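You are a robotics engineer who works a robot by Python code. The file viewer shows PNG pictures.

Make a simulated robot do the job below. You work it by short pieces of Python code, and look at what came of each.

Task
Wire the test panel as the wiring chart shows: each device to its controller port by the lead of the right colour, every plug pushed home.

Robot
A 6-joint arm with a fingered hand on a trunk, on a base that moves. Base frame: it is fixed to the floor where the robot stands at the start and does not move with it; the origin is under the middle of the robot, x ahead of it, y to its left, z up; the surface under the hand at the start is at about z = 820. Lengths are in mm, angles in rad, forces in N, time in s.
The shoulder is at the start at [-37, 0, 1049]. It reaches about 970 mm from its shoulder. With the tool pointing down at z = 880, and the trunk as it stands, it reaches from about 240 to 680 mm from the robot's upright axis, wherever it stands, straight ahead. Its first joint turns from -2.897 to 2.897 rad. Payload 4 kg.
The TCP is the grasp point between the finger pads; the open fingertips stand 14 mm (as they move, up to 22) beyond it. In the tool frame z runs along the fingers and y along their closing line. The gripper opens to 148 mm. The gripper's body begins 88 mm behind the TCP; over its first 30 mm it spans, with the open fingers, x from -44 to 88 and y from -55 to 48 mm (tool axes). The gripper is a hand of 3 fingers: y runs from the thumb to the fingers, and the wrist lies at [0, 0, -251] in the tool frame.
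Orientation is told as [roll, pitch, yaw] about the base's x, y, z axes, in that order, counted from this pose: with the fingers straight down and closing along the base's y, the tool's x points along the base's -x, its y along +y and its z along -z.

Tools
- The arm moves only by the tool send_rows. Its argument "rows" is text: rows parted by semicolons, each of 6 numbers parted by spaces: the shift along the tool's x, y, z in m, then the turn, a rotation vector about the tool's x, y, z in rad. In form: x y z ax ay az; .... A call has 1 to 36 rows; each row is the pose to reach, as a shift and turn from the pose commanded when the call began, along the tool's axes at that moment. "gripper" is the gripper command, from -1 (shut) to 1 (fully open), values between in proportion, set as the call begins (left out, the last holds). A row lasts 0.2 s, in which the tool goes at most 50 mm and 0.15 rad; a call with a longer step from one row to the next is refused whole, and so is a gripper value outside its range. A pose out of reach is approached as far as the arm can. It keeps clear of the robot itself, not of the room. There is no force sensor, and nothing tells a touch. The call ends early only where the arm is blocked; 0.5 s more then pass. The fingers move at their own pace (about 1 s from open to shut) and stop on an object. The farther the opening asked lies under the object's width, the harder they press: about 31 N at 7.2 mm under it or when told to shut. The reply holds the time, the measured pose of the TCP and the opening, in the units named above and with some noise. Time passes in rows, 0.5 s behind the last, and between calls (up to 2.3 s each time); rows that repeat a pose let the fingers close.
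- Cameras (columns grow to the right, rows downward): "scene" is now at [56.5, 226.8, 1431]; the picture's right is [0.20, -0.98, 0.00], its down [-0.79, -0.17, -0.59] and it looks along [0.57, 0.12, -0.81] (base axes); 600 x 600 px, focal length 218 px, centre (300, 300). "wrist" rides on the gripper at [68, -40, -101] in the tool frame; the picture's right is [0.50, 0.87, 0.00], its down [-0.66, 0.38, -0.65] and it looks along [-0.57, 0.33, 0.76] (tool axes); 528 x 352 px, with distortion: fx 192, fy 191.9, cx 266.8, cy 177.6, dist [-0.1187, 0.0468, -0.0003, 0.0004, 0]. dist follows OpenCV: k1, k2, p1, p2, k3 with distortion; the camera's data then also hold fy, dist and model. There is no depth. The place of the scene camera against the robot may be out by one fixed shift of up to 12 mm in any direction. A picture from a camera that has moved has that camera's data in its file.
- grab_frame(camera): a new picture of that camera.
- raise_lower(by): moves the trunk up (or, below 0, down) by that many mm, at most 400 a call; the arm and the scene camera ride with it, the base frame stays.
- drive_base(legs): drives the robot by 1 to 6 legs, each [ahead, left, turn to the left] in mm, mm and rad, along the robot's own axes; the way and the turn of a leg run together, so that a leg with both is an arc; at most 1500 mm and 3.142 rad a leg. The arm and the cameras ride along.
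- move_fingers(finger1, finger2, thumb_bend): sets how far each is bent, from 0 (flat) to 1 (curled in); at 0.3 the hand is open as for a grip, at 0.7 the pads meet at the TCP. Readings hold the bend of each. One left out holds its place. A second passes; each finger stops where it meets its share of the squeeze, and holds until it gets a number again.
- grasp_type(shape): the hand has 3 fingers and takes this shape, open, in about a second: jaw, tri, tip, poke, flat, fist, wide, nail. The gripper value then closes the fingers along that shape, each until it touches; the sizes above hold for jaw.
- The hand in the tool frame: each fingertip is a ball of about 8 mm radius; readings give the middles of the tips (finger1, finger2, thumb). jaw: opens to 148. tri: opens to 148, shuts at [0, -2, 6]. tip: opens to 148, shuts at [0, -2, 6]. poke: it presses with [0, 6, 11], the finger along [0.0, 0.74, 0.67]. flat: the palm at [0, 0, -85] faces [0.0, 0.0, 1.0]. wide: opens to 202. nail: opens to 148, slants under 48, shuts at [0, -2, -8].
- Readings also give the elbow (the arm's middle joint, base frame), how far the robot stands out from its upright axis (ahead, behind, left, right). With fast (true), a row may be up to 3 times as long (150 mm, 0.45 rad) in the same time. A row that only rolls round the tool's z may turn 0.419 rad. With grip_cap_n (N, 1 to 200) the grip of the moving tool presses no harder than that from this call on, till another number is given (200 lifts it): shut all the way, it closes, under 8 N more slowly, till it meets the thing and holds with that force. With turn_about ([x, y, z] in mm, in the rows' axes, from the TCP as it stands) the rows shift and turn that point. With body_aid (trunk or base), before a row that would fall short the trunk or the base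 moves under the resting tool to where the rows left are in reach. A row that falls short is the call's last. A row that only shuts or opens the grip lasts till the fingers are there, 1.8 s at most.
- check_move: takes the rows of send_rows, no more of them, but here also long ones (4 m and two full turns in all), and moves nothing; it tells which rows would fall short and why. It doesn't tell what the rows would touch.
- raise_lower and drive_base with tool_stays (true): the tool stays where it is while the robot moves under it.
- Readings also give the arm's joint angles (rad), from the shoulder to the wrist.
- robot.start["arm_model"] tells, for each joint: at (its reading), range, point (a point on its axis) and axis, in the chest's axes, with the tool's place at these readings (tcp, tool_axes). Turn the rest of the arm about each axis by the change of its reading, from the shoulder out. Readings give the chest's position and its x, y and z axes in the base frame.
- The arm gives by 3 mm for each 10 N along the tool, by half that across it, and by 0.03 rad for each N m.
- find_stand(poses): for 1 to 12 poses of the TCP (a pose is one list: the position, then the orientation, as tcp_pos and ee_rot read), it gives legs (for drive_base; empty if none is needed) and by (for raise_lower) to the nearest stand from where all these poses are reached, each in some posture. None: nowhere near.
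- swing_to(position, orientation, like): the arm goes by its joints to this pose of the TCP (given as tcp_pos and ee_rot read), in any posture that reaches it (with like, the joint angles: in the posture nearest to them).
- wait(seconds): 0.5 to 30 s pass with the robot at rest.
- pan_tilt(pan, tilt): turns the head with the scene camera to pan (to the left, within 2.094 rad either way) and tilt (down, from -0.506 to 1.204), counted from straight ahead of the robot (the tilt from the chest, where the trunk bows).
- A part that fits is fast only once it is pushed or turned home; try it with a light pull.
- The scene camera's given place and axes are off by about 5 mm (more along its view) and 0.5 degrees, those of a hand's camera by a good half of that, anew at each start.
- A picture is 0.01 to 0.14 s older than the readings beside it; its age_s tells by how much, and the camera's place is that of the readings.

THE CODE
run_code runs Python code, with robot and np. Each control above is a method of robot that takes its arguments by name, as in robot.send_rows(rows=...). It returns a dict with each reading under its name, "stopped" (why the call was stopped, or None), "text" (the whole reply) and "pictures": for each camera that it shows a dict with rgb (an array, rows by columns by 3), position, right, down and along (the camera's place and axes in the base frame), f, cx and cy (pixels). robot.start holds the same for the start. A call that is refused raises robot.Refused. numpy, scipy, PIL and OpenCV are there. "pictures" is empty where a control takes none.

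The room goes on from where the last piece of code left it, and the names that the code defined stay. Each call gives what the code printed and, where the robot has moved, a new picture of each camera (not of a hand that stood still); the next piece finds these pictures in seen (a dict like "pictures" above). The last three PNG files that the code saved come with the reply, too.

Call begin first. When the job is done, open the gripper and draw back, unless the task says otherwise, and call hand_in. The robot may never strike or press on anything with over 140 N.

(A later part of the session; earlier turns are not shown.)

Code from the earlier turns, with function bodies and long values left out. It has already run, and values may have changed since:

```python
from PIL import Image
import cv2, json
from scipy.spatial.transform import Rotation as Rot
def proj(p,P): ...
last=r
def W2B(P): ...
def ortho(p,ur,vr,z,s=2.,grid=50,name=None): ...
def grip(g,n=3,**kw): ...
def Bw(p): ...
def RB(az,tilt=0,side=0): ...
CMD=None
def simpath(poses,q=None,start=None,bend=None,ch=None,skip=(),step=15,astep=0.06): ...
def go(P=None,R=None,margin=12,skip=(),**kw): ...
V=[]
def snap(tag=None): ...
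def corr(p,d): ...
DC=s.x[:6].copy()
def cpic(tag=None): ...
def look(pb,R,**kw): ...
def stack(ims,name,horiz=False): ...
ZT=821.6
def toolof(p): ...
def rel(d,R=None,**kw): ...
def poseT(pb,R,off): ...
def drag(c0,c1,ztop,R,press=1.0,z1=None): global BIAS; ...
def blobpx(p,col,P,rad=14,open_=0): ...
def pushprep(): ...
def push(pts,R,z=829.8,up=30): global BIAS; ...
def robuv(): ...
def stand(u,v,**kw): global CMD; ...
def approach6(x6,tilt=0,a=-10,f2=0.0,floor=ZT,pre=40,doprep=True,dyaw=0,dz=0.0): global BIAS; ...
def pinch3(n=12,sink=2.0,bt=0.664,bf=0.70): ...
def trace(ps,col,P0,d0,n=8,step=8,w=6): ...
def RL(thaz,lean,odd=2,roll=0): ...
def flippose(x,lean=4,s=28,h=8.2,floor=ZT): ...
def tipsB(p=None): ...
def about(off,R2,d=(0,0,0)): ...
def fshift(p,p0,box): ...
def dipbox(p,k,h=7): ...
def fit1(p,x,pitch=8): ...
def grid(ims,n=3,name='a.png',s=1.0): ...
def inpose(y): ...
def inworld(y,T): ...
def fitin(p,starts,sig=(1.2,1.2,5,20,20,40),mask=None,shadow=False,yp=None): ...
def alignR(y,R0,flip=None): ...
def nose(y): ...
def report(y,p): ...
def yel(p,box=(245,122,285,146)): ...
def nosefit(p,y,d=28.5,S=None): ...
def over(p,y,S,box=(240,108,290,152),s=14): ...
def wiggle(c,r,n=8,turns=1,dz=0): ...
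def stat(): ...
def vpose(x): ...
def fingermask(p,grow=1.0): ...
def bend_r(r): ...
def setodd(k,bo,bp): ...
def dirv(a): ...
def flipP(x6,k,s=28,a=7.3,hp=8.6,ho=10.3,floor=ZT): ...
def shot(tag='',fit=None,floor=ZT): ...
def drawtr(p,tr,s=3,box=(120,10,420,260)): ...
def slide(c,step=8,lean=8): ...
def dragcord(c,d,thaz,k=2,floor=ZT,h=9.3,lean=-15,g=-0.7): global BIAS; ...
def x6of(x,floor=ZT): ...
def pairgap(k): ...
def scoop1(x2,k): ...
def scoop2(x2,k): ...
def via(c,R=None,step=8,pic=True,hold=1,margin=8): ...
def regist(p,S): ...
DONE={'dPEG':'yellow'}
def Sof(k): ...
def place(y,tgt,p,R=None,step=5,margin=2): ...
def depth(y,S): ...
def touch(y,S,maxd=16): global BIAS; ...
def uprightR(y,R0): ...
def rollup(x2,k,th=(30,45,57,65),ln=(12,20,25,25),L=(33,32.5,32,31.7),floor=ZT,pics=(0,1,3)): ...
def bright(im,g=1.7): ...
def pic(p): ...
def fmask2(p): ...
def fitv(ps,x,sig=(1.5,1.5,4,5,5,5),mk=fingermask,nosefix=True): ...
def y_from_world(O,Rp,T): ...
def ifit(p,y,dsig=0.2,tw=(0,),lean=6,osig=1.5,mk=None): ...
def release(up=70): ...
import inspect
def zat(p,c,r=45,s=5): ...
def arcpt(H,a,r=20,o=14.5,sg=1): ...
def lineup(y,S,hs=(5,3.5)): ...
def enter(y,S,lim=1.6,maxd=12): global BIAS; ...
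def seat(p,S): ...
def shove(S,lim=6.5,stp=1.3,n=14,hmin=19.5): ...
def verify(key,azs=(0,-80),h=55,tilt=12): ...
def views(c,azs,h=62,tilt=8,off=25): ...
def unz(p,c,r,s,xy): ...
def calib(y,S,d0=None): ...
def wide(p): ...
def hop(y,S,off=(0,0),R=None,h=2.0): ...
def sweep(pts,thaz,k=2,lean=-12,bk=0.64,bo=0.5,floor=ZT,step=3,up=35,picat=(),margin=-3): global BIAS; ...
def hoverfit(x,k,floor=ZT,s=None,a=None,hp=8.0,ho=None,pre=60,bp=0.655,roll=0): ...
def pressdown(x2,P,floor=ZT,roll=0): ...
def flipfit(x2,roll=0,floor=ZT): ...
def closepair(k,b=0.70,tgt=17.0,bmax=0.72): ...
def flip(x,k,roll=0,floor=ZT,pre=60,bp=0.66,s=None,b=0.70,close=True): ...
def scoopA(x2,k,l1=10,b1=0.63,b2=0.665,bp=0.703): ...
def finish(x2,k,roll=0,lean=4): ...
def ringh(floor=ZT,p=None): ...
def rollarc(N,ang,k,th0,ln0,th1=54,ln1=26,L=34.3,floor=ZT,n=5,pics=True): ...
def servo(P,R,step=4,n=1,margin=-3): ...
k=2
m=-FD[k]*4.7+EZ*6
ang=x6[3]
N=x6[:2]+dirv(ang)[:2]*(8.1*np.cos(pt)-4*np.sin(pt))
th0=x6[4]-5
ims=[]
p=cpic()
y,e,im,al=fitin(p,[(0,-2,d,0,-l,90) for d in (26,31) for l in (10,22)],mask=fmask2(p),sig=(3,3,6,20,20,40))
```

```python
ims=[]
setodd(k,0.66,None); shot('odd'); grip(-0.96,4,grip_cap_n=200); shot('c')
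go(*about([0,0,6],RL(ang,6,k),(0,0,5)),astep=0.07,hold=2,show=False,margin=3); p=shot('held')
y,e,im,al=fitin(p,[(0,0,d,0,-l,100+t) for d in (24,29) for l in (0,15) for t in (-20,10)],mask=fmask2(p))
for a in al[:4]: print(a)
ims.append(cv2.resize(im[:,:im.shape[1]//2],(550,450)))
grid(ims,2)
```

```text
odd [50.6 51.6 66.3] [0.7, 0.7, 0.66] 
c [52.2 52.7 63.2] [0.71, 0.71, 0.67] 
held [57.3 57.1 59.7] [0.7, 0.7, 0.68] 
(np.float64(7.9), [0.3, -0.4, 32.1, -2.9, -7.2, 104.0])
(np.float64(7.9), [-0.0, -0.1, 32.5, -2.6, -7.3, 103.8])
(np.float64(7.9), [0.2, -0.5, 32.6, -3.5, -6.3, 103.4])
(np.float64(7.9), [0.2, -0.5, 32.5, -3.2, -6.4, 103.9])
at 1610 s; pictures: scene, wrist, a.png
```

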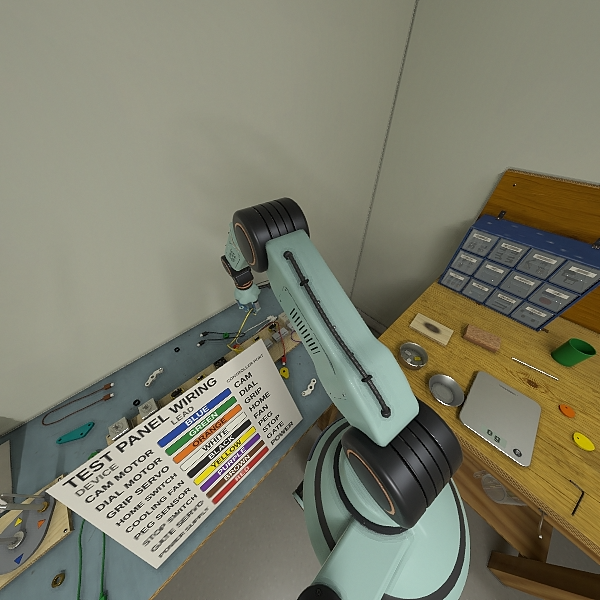

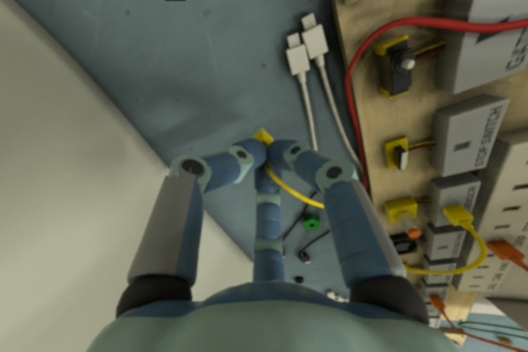

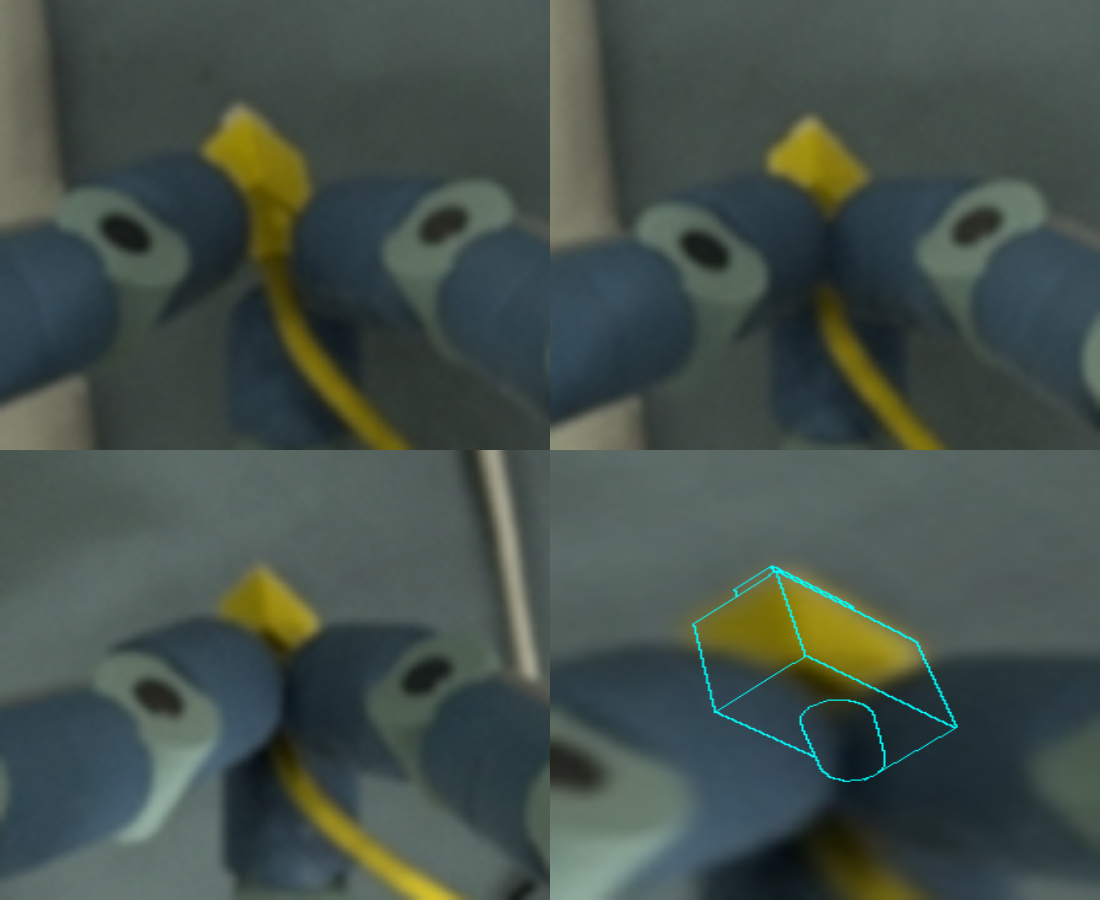

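```python
ims=[]
print(np.round(np.mean([np.mean(cpic()['r']['fingertips'],0) for i in range(3)],0),1))
y,p=calib([1,-2.2,29,-3,-7,104],np.array([765,-205,ZT]))
grid(ims,3)
```

```text
[-0.2 -1.4  6. ]
fit [  1.8  -2.3  29.   -3.4  -5.2 105.3] 7.2 [ 768.3 -217.6  843.2] lean u,v [ 9.3 -7.3] yaw -70.6
fit [  1.6  -2.1  29.   -3.   -6.5 105.2] 7.0 [ 765.4 -205.6  833.6] lean u,v [ 0.3 -1.3] yaw -69.8
fit [  1.6  -1.9  29.   -2.9  -7.2 105. ] 7.1 [ 765.1 -205.7  826.5] lean u,v [ 0.4 -0.9] yaw -69.6
touch [(np.float64(3.5), np.float64(0.2)), (np.float64(2.4), np.float64(0.7)), (np.float64(0.7), np.float64(0.7)), (np.float64(0.7), np.float64(2.2)), (np.float64(0.1), np.float64(3.2))] d 29.5
fit [  1.2  -1.6  29.5  -2.4  -7.9 105.6] 6.7 [ 764.4 -204.9  827.3] lean u,v [ 0.3 -1.8] yaw -70.2
at 1616 s; pictures: scene, wrist, a.png
```

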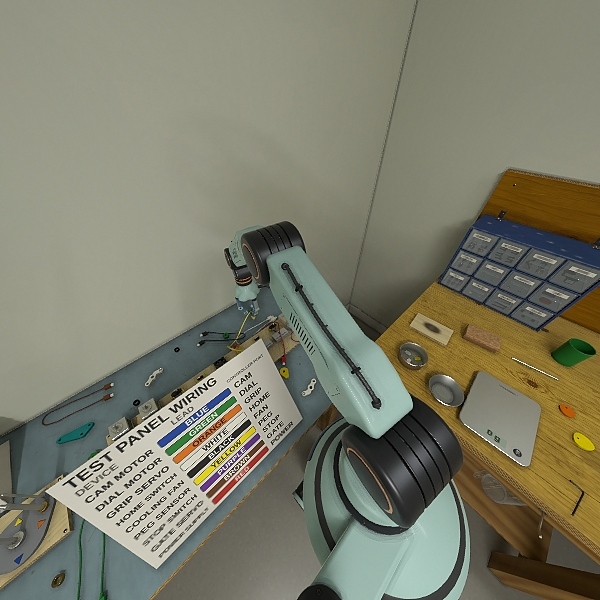

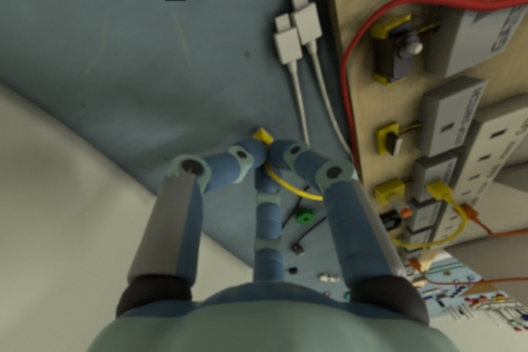

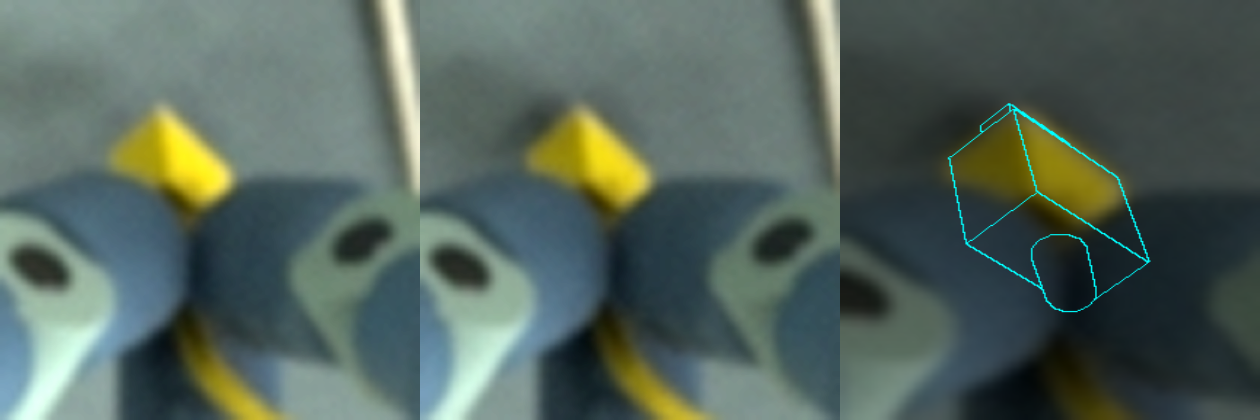

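```python
def Rz(deg): return Rot.from_rotvec([0,0,np.radians(deg)]).as_matrix()
def carry(y,way,step=12,show=True,margin=4):
    """way: list of (nose u,v,z, turn in deg from now)"""
    R0=uprightR(y,CMD[1])
    for u,v,z,t in way:
        R=Rz(t)@R0; go(poseT([u,v,z],R,nose(y)),R,step=step,astep=0.09,hold=1,show=False,margin=margin)
        if show: wide(cpic())
    return cpic()
ims=[]; S=Sof('cPEG')
p=carry(y,[(745,-180,900,-10),(690,-110,945,-50),(630,-20,945,-90),(580,30,915,-110)])
y,im=ifit(p,y,tw=(0,-20,20))
grid(ims,2)
```

```text
Traceback (most recent call last):
  File "code241", line 10, in <module>
    p=carry(y,[(745,-180,900,-10),(690,-110,945,-50),(630,-20,945,-90),(580,30,915,-110)])
  File "code241", line 6, in carry
    R=Rz(t)@R0; go(poseT([u,v,z],R,nose(y)),R,step=step,astep=0.09,hold=1,show=False,margin=margin)
                ~~^^^^^^^^^^^^^^^^^^^^^^^^^^^^^^^^^^^^^^^^^^^^^^^^^^^^^^^^^^^^^^^^^^^^^^^^^^^^^^^^^
  File "code23", line 17, in go
    if not s['ok'] or s['clear'][0]<margin: raise RuntimeError('path check: %s'%s)
                                            ^^^^^^^^^^^^^^^^^^^^^^^^^^^^^^^^^^^^^^
RuntimeError: path check: {'ok': np.True_, 'why': '', 'q': array([-0.3,  0.4,  0. ,  2.1,  0.1,  0.4, -0. ]), 'clear': (-6.4, 'chart', 'cam'), 'jm': np.float64(0.42), 'dq': np.float64(0.11)}
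at 1623 s; pictures: scene, wrist
```

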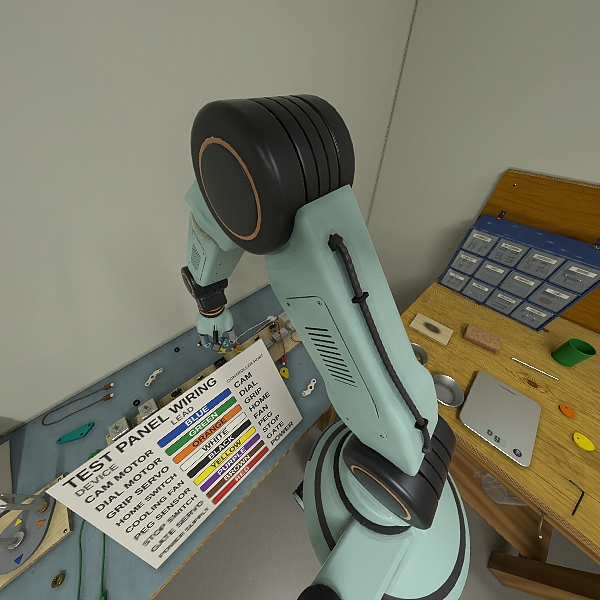

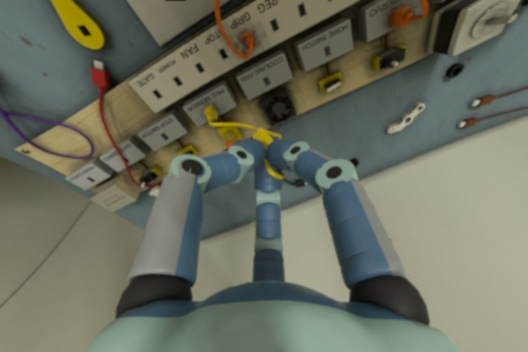

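```python
R=alignR(y,CMD[1])
for u,h in ((620,70),(610,45),(595,30),(580,20),(574,12),(574,0),(574,-12)):
    P=poseT([u,30.4,852.6+h],R,nose(y)); s=simpath([(P,R)]); print(u,h,s['ok'],s['clear'],np.round(s['q'],2))
grid(ims,2)
```

```text
620 70 True (29.1, 'chart', 'cam') [-0.2  0.4  0.   2.   0.1  0.5 -0.1]
610 45 True (23.0, 'chart', 'cam') [-0.2  0.5  0.   2.   0.1  0.4 -0.1]
595 30 True (16.7, 'chart', 'cam') [-0.3  0.5  0.   2.1  0.1  0.3 -0.1]
580 20 True (11.8, 'chart', 'cam') [-0.3  0.5  0.   2.1  0.1  0.3 -0.1]
574 12 True (10.8, 'chart', 'cam') [-0.3  0.5  0.   2.2  0.1  0.3 -0.1]
574 0 True (11.7, 'chart', 'link') [-0.3  0.5  0.   2.2  0.1  0.2 -0.1]
574 -12 True (8.7, 'strut1b', 'finger') [-0.3  0.6  0.   2.2  0.1  0.2 -0.1]
at 1623 s; pictures: a.png
```

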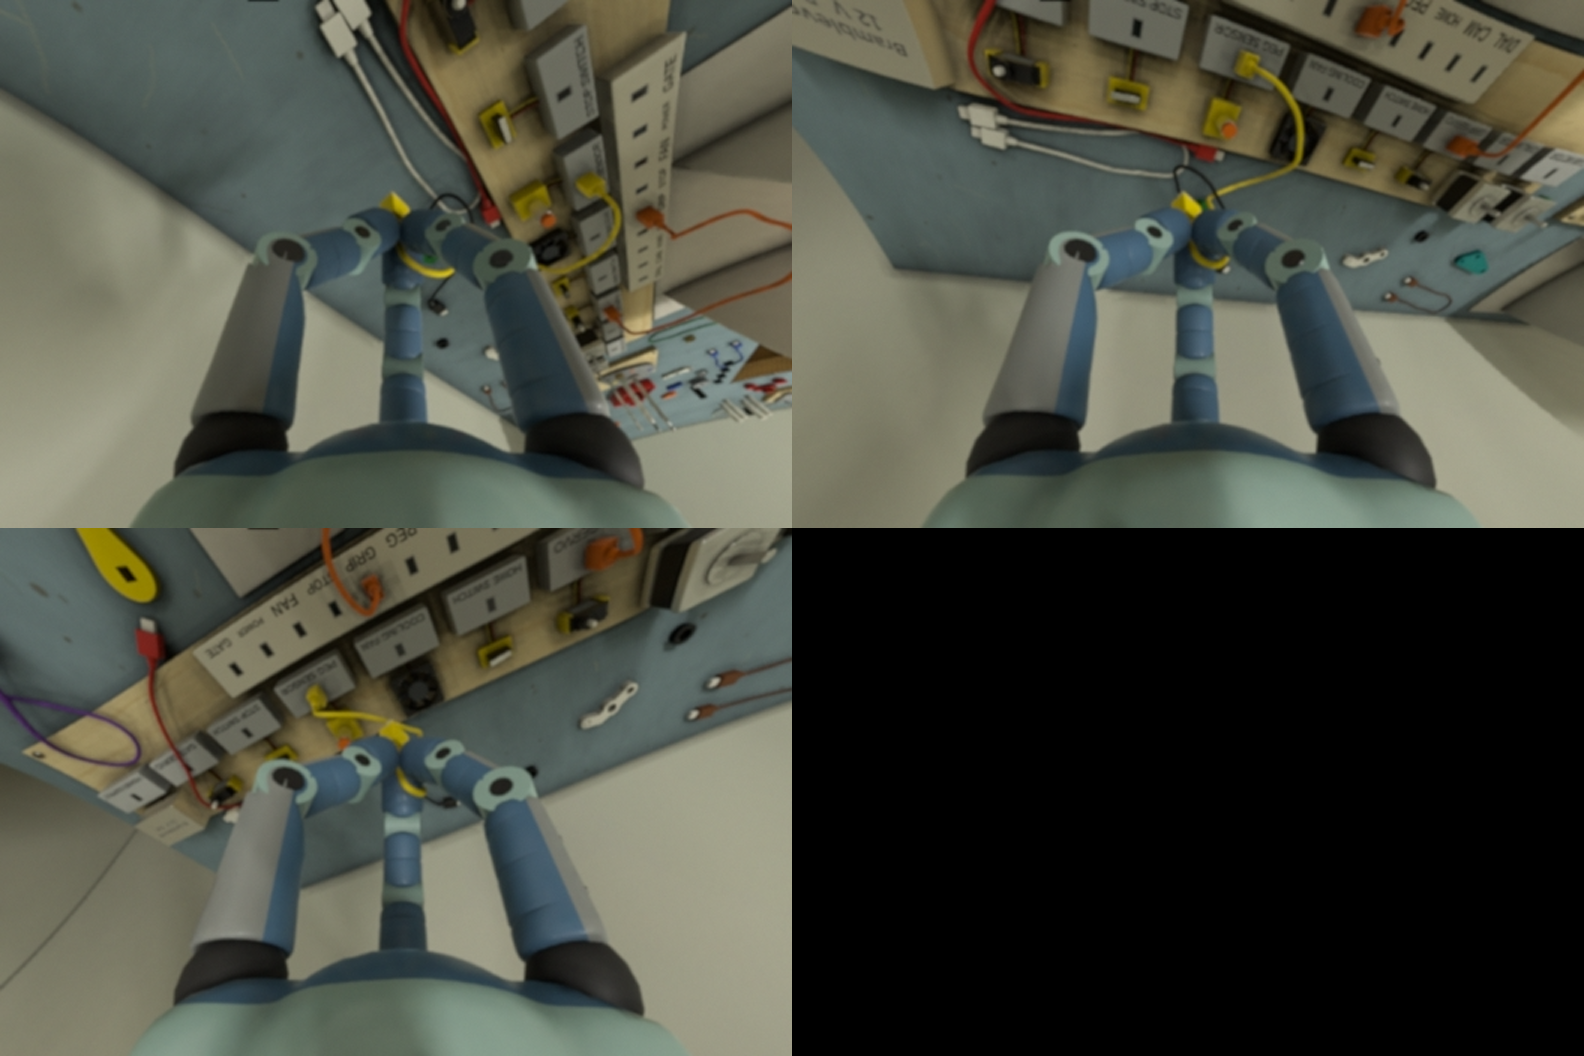

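```python
ims=[]
for u,h in ((615,50),(595,28),(576,13)):
    go(poseT([u,30.4,852.6+h],R,nose(y)),R,step=10,astep=0.08,hold=2,show=False,margin=5); p=cpic()
    y1,im=ifit(p,y,tw=(0,-15,15)); pic(p)
y=y1
grid(ims,3)
```

```text
fit [  0.5  -3.2  29.4  -0.5  -4.  112.3] 10.4 [615.   29.1 900.3] lean u,v [3.  2.8] yaw -6.6
fit [  0.3  -3.2  29.5  -1.2  -4.5 113.4] 9.6 [596.2  29.5 879.9] lean u,v [3. 2.] yaw -7.8
fit [  0.1  -3.1  29.5  -0.6  -4.1 114.8] 11.7 [576.9  29.9 864.7] lean u,v [3.1 2.7] yaw -9.1
at 1627 s; pictures: scene, wrist, a.png
```

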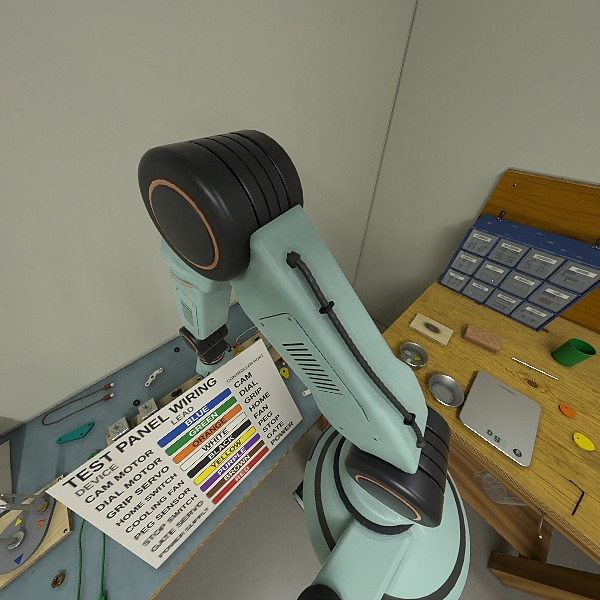

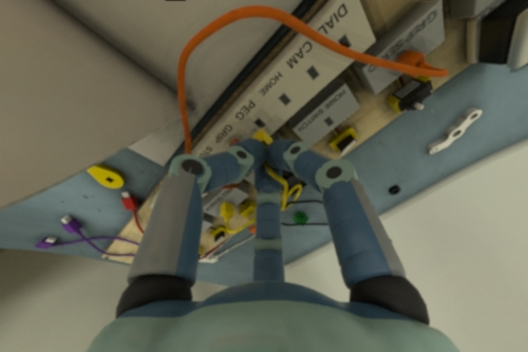

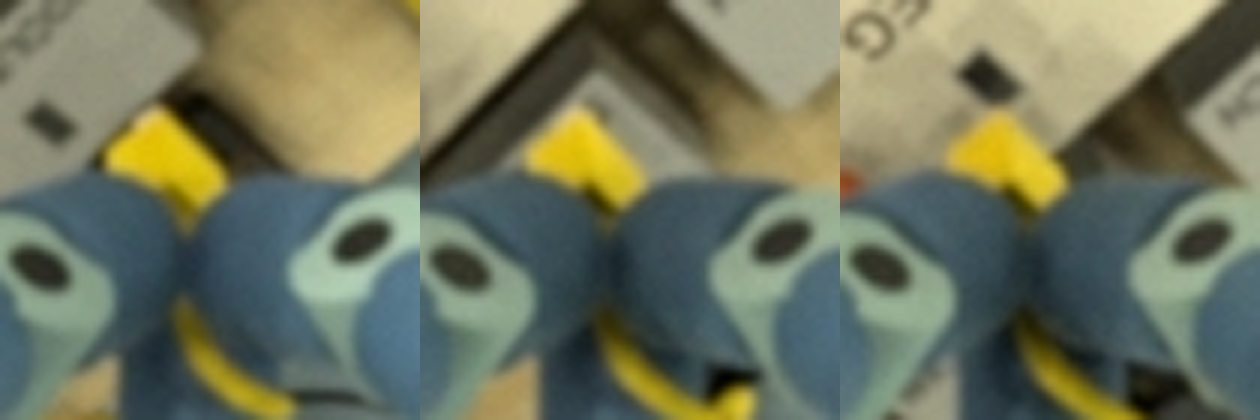

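```python
ims=[]
y=np.array([0.7,-2.2,29.5,-1.6,-6.2,109.5])
def aim(y,S,h=3.5):
    p=cpic(); o,n=regist(p,S); R=alignR(y,CMD[1])
    p=place(y,S+o+[0,0,h+1],p,R,step=3,margin=-2); o2,n=regist(p,S); o=o2 if n else o
    for i in range(3):
        Pt,Rt=toolof(p); d=S+o+[0,0,h]-W2B(Pt+Rt@nose(y)); d[2]=0
        if np.abs(d).max()<0.45: break
        rel(Bw(d*0.8),hold=2,show=False); p=cpic(); o2,n=regist(p,S); o=o2 if n else o
    print('aim resid',np.round(d,1),'o',np.round(o,1),n); return o,p
def ov(p,y,S): ims.append(cv2.resize(bright(over(p,y,S,box=(240,114,295,162)),1.3),(550,480)))
def seek(y,S,nw=3):
    n,er,p=enter(y,S)
    for i in range(nw):
        if n[2]<-2.1: break
        wiggle((0,0),1.5,n=6,dz=-0.8 if er[2]<2.2 else 0); n,er,p=depth(y,S); print('wig',np.round(n,1),np.round(er,1))
    return n,er,p
o,p=aim(y,S); ov(p,y,S+o)
n,er,p=seek(y,S+o); ov(p,y,S+o); y1,im=ifit(p,y,lean=4,osig=0.8)
grid(ims,3)
```

```text
aim resid [ 0.3 -0.1  0. ] o [1.1 0.1 0. ] 3
enter [(2.1, -0.8), (0.4, -1.0), (-0.0, 0.1), (-1.7, -0.1), (-2.4, 0.7), (-2.9, 1.7)] xy [-1.1 -0.4]
fit [  0.1  -1.9  29.5  -2.4  -4.7 107.3] 7.3 [575.7  29.  849.9] lean u,v [ 1.8 -0.4] yaw 2.3
at 1632 s; pictures: scene, wrist, a.png
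```

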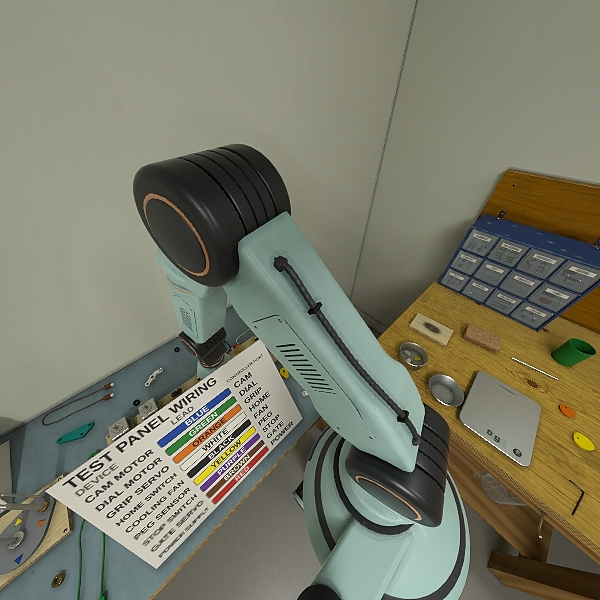

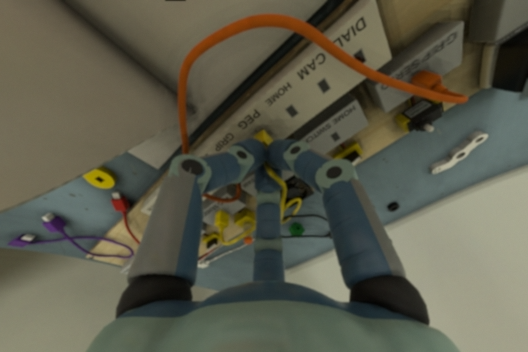

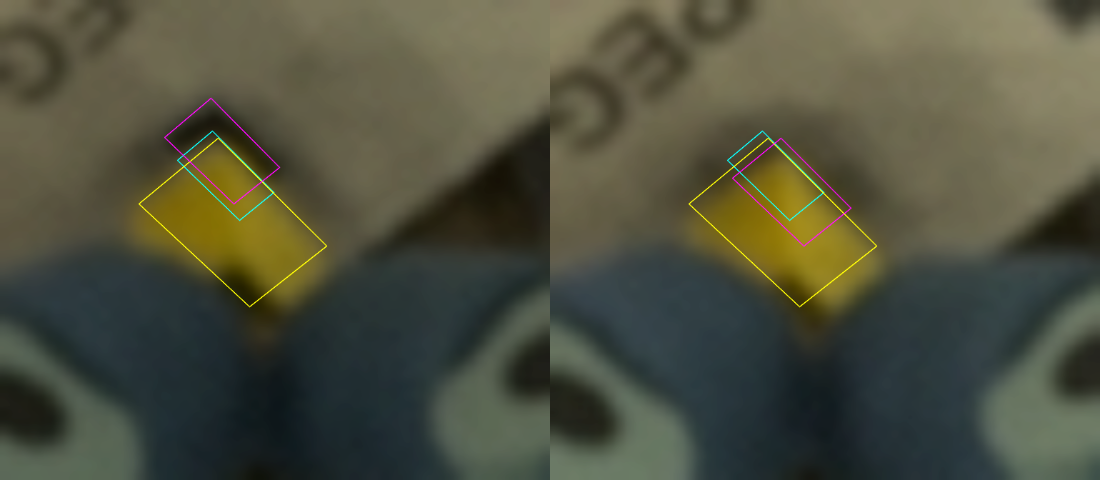

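```python
ims=[]
rel(Bw([0.6,0,0]),show=False)
h,er,p=shove(S,n=18); x,im=seat(p,S); pic(p)
grid(ims,4)
```

```text
shove [(33.6, 1.7), (33.1, 2.4), (32.2, 2.8), (29.1, 1.0), (28.9, 2.1), (28.6, 3.2), (27.8, 3.6), (27.6, 4.7), (26.5, 5.0), (25.0, 4.8), (24.9, 6.0), (24.4, 6.8)] er [ 1.1 -0.2  6.8]
shoulder h 0.2 off [0.1 0.1] ang [ 1.6 -1.5 -0.3] e 5.4 ring h 24.0
at 1639 s; pictures: scene, wrist, a.png
```

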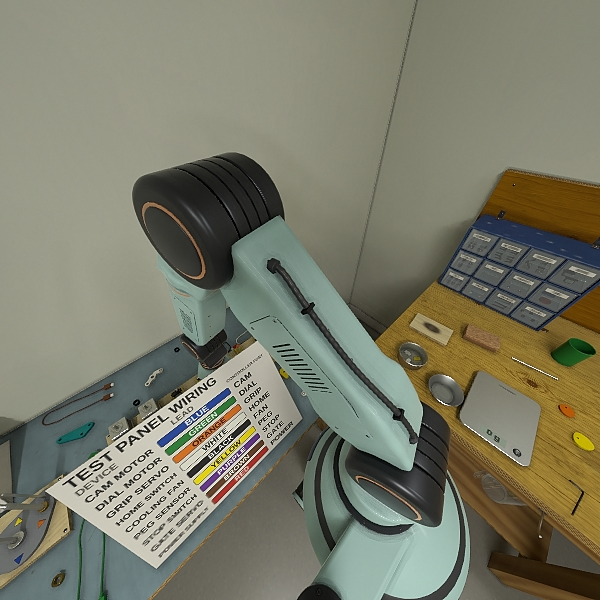

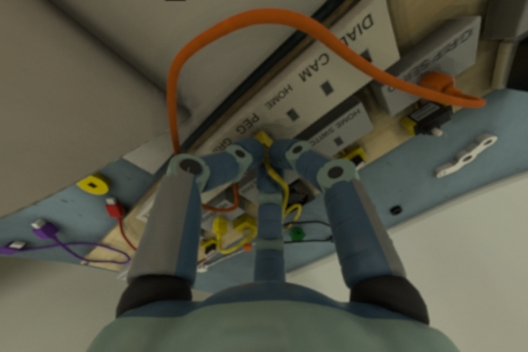

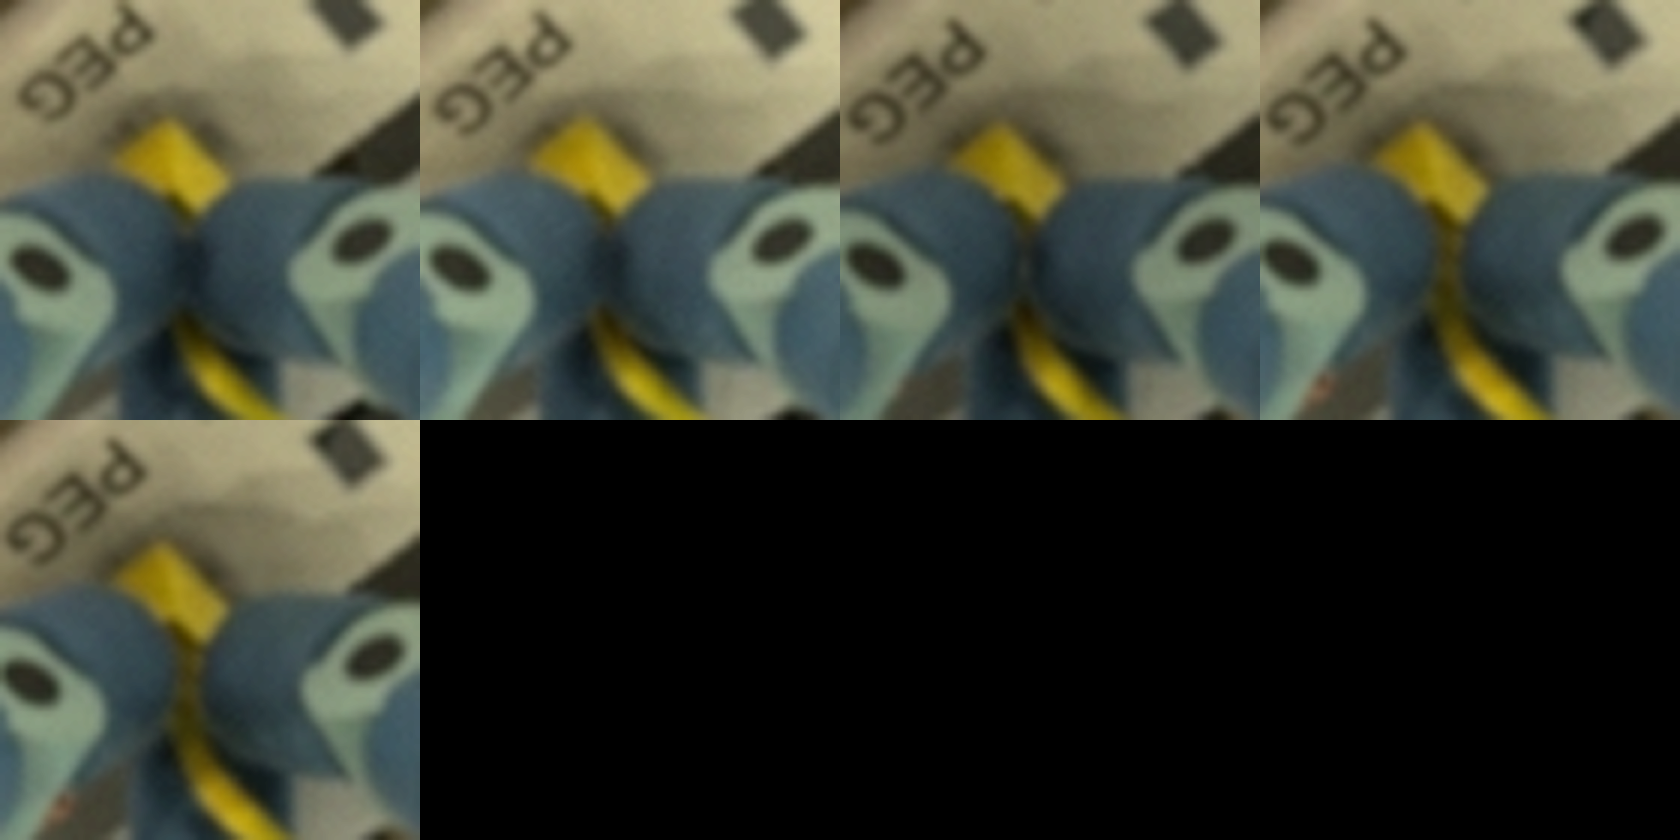

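```python
def release(du=35,up=75,g=-0.72):
    rel([0,0,7],step=3,show=False); grip(g,3,grip_cap_n=200)
    go(CMD[0]+Bw([2,0,16]),step=6,show=False,margin=-3)
    R=CMD[1]; a=R[:,2]; ax=np.cross(a,[0,0,-1.]); R2=Rot.from_rotvec(ax/max(np.linalg.norm(ax),1e-9)*np.arcsin(np.linalg.norm(ax))).as_matrix()@R
    go(*about([0,0,6],R2,Bw([du*0.3,0,22])),step=8,astep=0.08,show=False,margin=0); p=cpic(); wide(p)
    go(CMD[0]+Bw([du*0.7,0,up-38]),step=12,hold=1,show=False,margin=0); wide(cpic())
ims=[]
release(); DONE['cPEG']='yellow'
grid(ims,2)
```

```text
at 1644 s; pictures: scene, wrist, a.png
```

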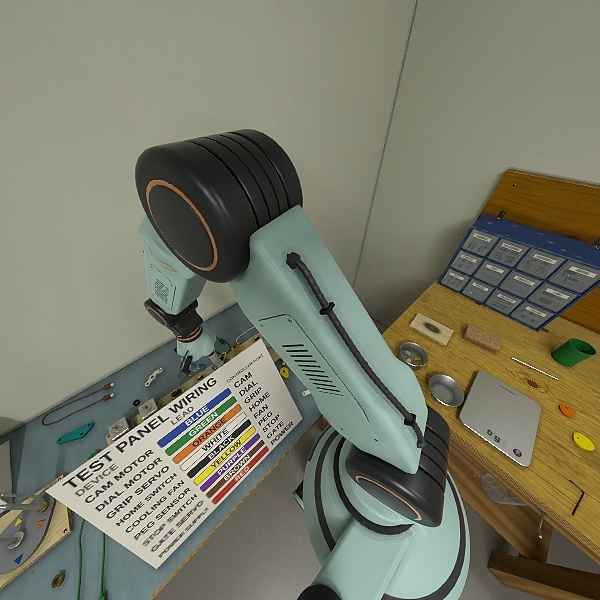

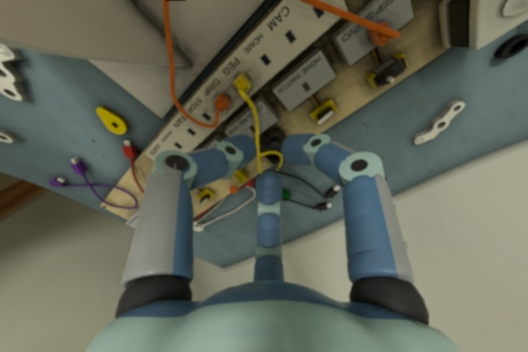

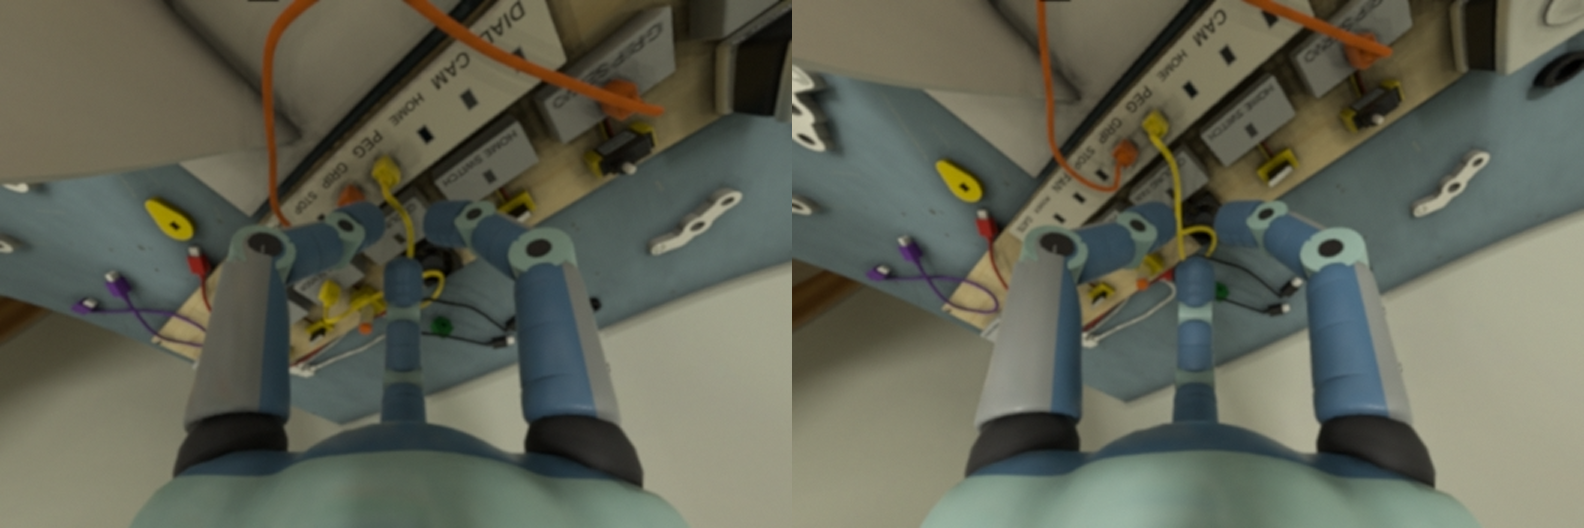

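```python
grip(-0.15,3)
p1=look([700,-40,1010],RB(-20,0)); p2=look([680,-30,1000],RB(0,-8)); p3=look([750,-60,960],RB(-90,0)); p4=look([740,-40,960],RB(70,0))
stack([np.hstack([ortho(q,(540,900),(-200,120),ZT+3,s=2.2) for q in qs]) for qs in ((p1,p2),(p3,p4))],'a.png')
```

```text
at 1656 s; pictures: scene, wrist, a.png
```

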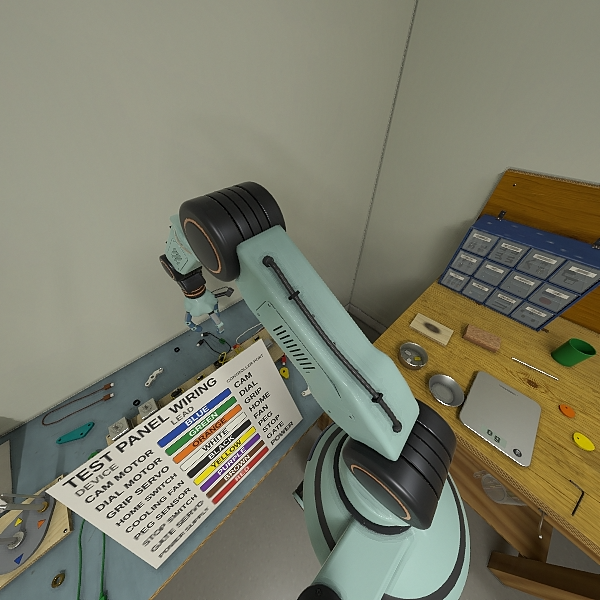

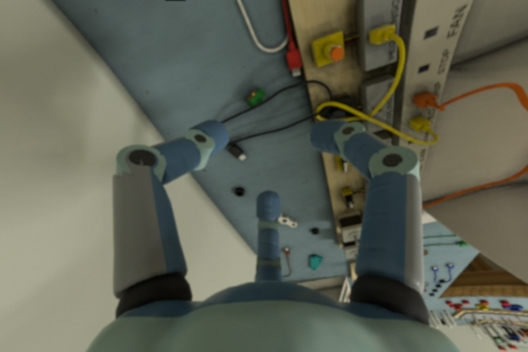

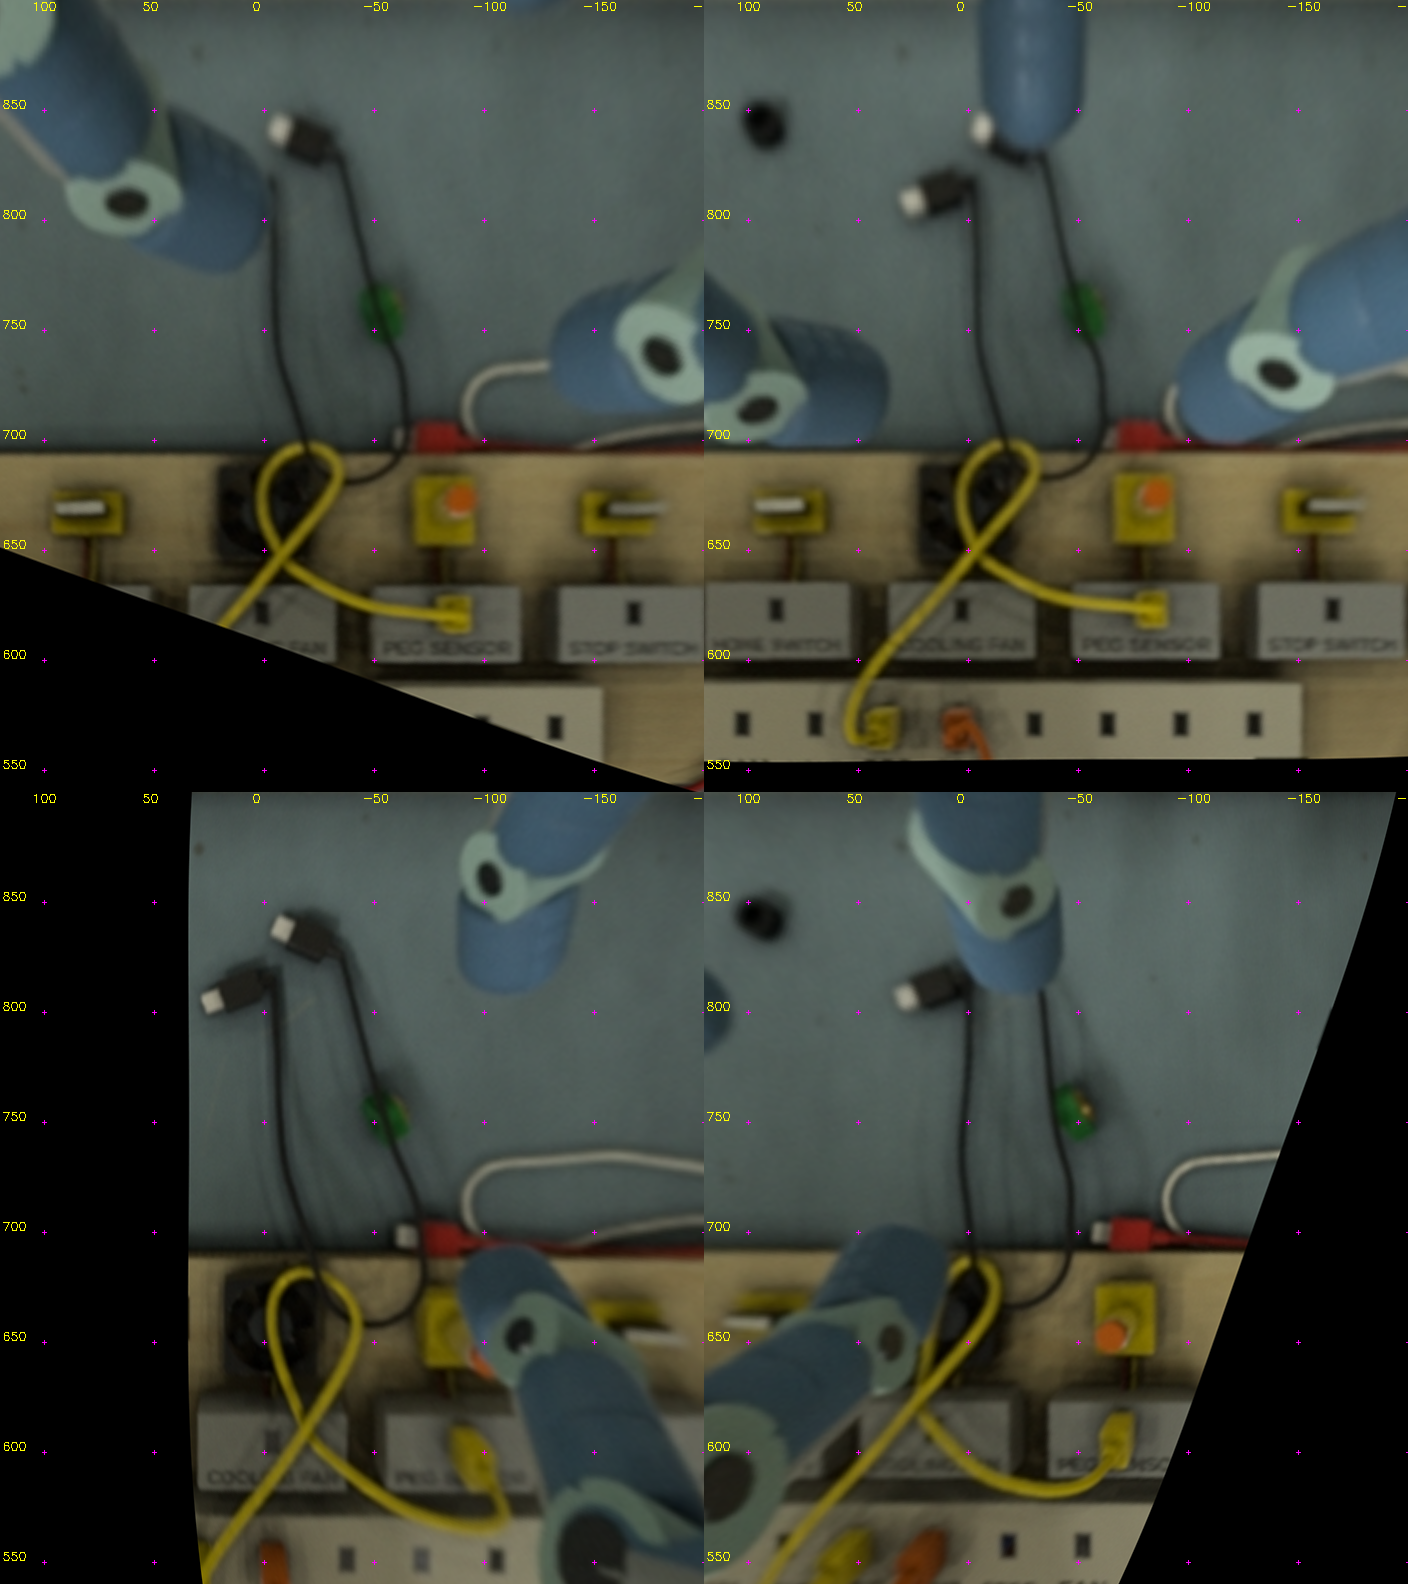

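```python
ps=[look(np.array([757,-52,ZT+58])+dirv(az)*22+dirv(az+90)*0,RB(az,t),margin=6) for az,t in ((70,10),(0,0),(-90,10),(-160,0))]
grid([bright(zat(q,[757,-52,ZT+5],26,8),1.6) for q in ps],4)
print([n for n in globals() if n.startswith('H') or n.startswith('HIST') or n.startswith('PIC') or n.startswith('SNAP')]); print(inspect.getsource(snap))
```

```text
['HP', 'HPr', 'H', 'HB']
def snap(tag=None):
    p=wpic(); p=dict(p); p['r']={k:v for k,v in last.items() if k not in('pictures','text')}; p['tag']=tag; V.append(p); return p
at 1665 s; pictures: scene, wrist, a.png
```

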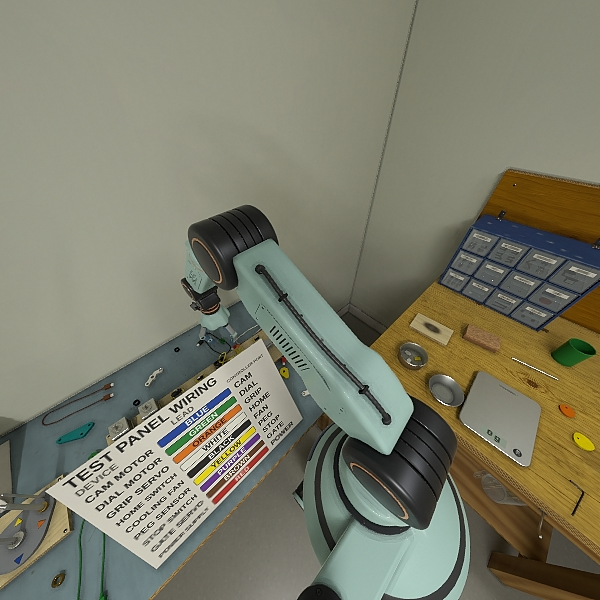

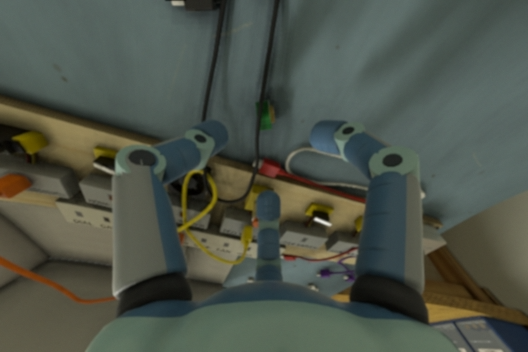

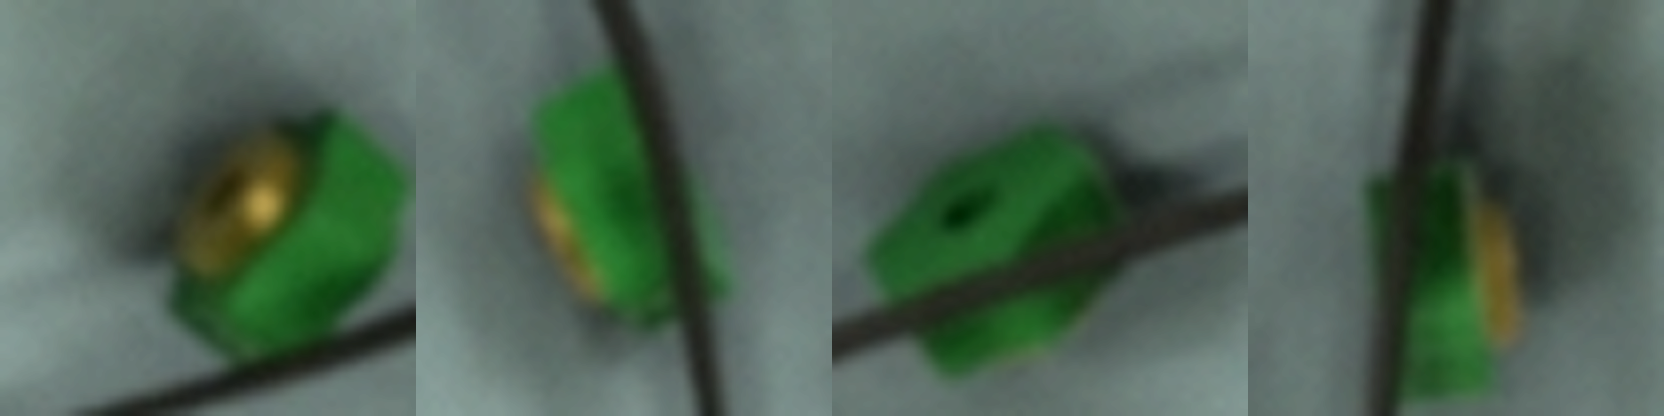

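```python
print(len(V))
c0=np.array([765,-68,ZT+8]); sel=[]
for i,q in enumerate(V):
    try: pc=corr(q,DC)
    except Exception as e: continue
    X=Bw(c0); d=X-pc['position']; dep=d@pc['along']
    if dep<40: continue
    uv=proj(pc,X)
    if not(25<uv[0]<503 and 25<uv[1]<270) or np.linalg.norm(d)>300: continue
    if dep/np.linalg.norm(d)<0.55: continue
    z=pc['rgb'][int(uv[1])-22:int(uv[1])+22,int(uv[0])-22:int(uv[0])+22].astype(int); g=((z[...,1]>z[...,0]*1.6)&(z[...,1]>z[...,2]*1.5)&(z[...,1]>35)).sum()
    if g>60: sel.append((i,round(q['r']['t']),int(np.linalg.norm(d)),int(g),round(float(-d[2]/np.linalg.norm(d)),2)))
print(len(sel)); print(sel[:40]); print(sel[-60:])
```

```text
802
312
[(3, 142, 257, 476, 0.8), (15, 166, 274, 163, 0.58), (16, 168, 263, 98, 0.23), (17, 169, 277, 160, 0.58), (18, 173, 261, 198, 0.51), (19, 173, 261, 202, 0.5), (20, 174, 254, 210, 0.45), (21, 175, 254, 210, 0.45), (22, 175, 253, 203, 0.44), (23, 176, 253, 216, 0.44), (24, 177, 253, 210, 0.44), (25, 178, 253, 210, 0.44), (26, 178, 253, 214, 0.44), (27, 178, 253, 206, 0.44), (28, 180, 255, 203, 0.44), (29, 182, 267, 186, 0.53), (30, 185, 255, 213, 0.46), (31, 186, 255, 207, 0.46), (32, 189, 265, 189, 0.52), (33, 191, 264, 186, 0.48), (34, 192, 258, 190, 0.44), (35, 194, 258, 187, 0.44), (36, 195, 258, 201, 0.44), (37, 197, 258, 194, 0.44), (38, 199, 258, 192, 0.44), (39, 200, 277, 177, 0.55), (47, 215, 297, 463, 0.85), (68, 305, 287, 304, 0.91), (69, 306, 271, 229, 0.97), (70, 313, 204, 329, 0.64), (71, 315, 192, 350, 0.58), (72, 315, 192, 361, 0.58), (73, 317, 191, 348, 0.58), (74, 319, 193, 345, 0.59), (75, 321, 193, 351, 0.59), (76, 322, 197, 330, 0.62), (77, 325, 197, 326, 0.62), (85, 339, 235, 261, 0.74), (149, 514, 291, 732, 0.56), (152, 519, 296, 696, 0.58)]
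[(685, 1506, 239, 174, 0.5), (691, 1522, 269, 224, 0.58), (692, 1524, 264, 189, 0.57), (693, 1525, 250, 199, 0.5), (694, 1527, 249, 146, 0.47), (695, 1528, 250, 98, 0.47), (704, 1553, 276, 172, 0.6), (705, 1554, 271, 170, 0.55), (706, 1554, 271, 161, 0.55), (707, 1555, 271, 157, 0.55), (708, 1556, 270, 167, 0.55), (709, 1557, 269, 169, 0.54), (710, 1558, 268, 176, 0.53), (711, 1558, 267, 166, 0.53), (712, 1560, 270, 158, 0.54), (713, 1562, 260, 187, 0.56), (714, 1562, 260, 176, 0.56), (715, 1562, 260, 177, 0.56), (716, 1563, 258, 193, 0.55), (717, 1563, 258, 179, 0.55), (718, 1564, 257, 177, 0.55), (719, 1566, 259, 176, 0.56), (720, 1566, 259, 180, 0.55), (721, 1567, 256, 182, 0.54), (722, 1567, 258, 185, 0.54), (723, 1568, 256, 178, 0.53), (724, 1568, 255, 184, 0.53), (725, 1569, 255, 182, 0.53), (726, 1570, 255, 211, 0.52), (727, 1571, 257, 183, 0.52), (728, 1572, 258, 179, 0.52), (729, 1573, 261, 176, 0.52), (730, 1574, 262, 177, 0.51), (731, 1576, 265, 166, 0.51), (732, 1577, 267, 155, 0.51), (733, 1578, 267, 188, 0.5), (736, 1592, 243, 264, 0.59), (737, 1592, 243, 254, 0.59), (738, 1594, 232, 280, 0.54), (739, 1595, 232, 271, 0.54), (740, 1596, 232, 292, 0.54), (741, 1598, 229, 318, 0.58), (750, 1610, 267, 217, 0.62), (751, 1610, 267, 215, 0.62), (752, 1610, 267, 209, 0.62), (753, 1610, 267, 210, 0.62), (754, 1610, 267, 210, 0.62), (755, 1611, 262, 200, 0.58), (756, 1612, 259, 195, 0.56), (757, 1612, 259, 200, 0.56), (758, 1613, 259, 202, 0.55), (759, 1613, 258, 202, 0.55), (760, 1614, 257, 185, 0.54), (761, 1614, 258, 190, 0.54), (762, 1615, 257, 199, 0.54), (763, 1616, 259, 183, 0.56), (796, 1651, 249, 158, 0.94), (797, 1656, 244, 138, 0.96), (799, 1660, 167, 208, 0.92), (800, 1663, 165, 256, 0.84)]
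at 1665 s; pictures: none, as the robot has not moved
```

```python
best=sorted(sel,key=lambda s:-s[4]/s[2])[:40]; best=sorted(best)
pick=[sel[0]]+best[::3][:11]+[s for s in sel if s[0] in (741,763)]
ims=[]
for s in pick[:14]:
    q=corr(V[s[0]],DC); im=bright(ortho(q,(740,795),(-100,-45),ZT+11,s=5.5,grid=10),1.4).copy(); cv2.putText(im,str(s[:2]),(60,290),0,0.6,(255,255,255),1); ims.append(im[:300,:300])
grid(ims,5)
```

```text
at 1665 s; pictures: a.png
```

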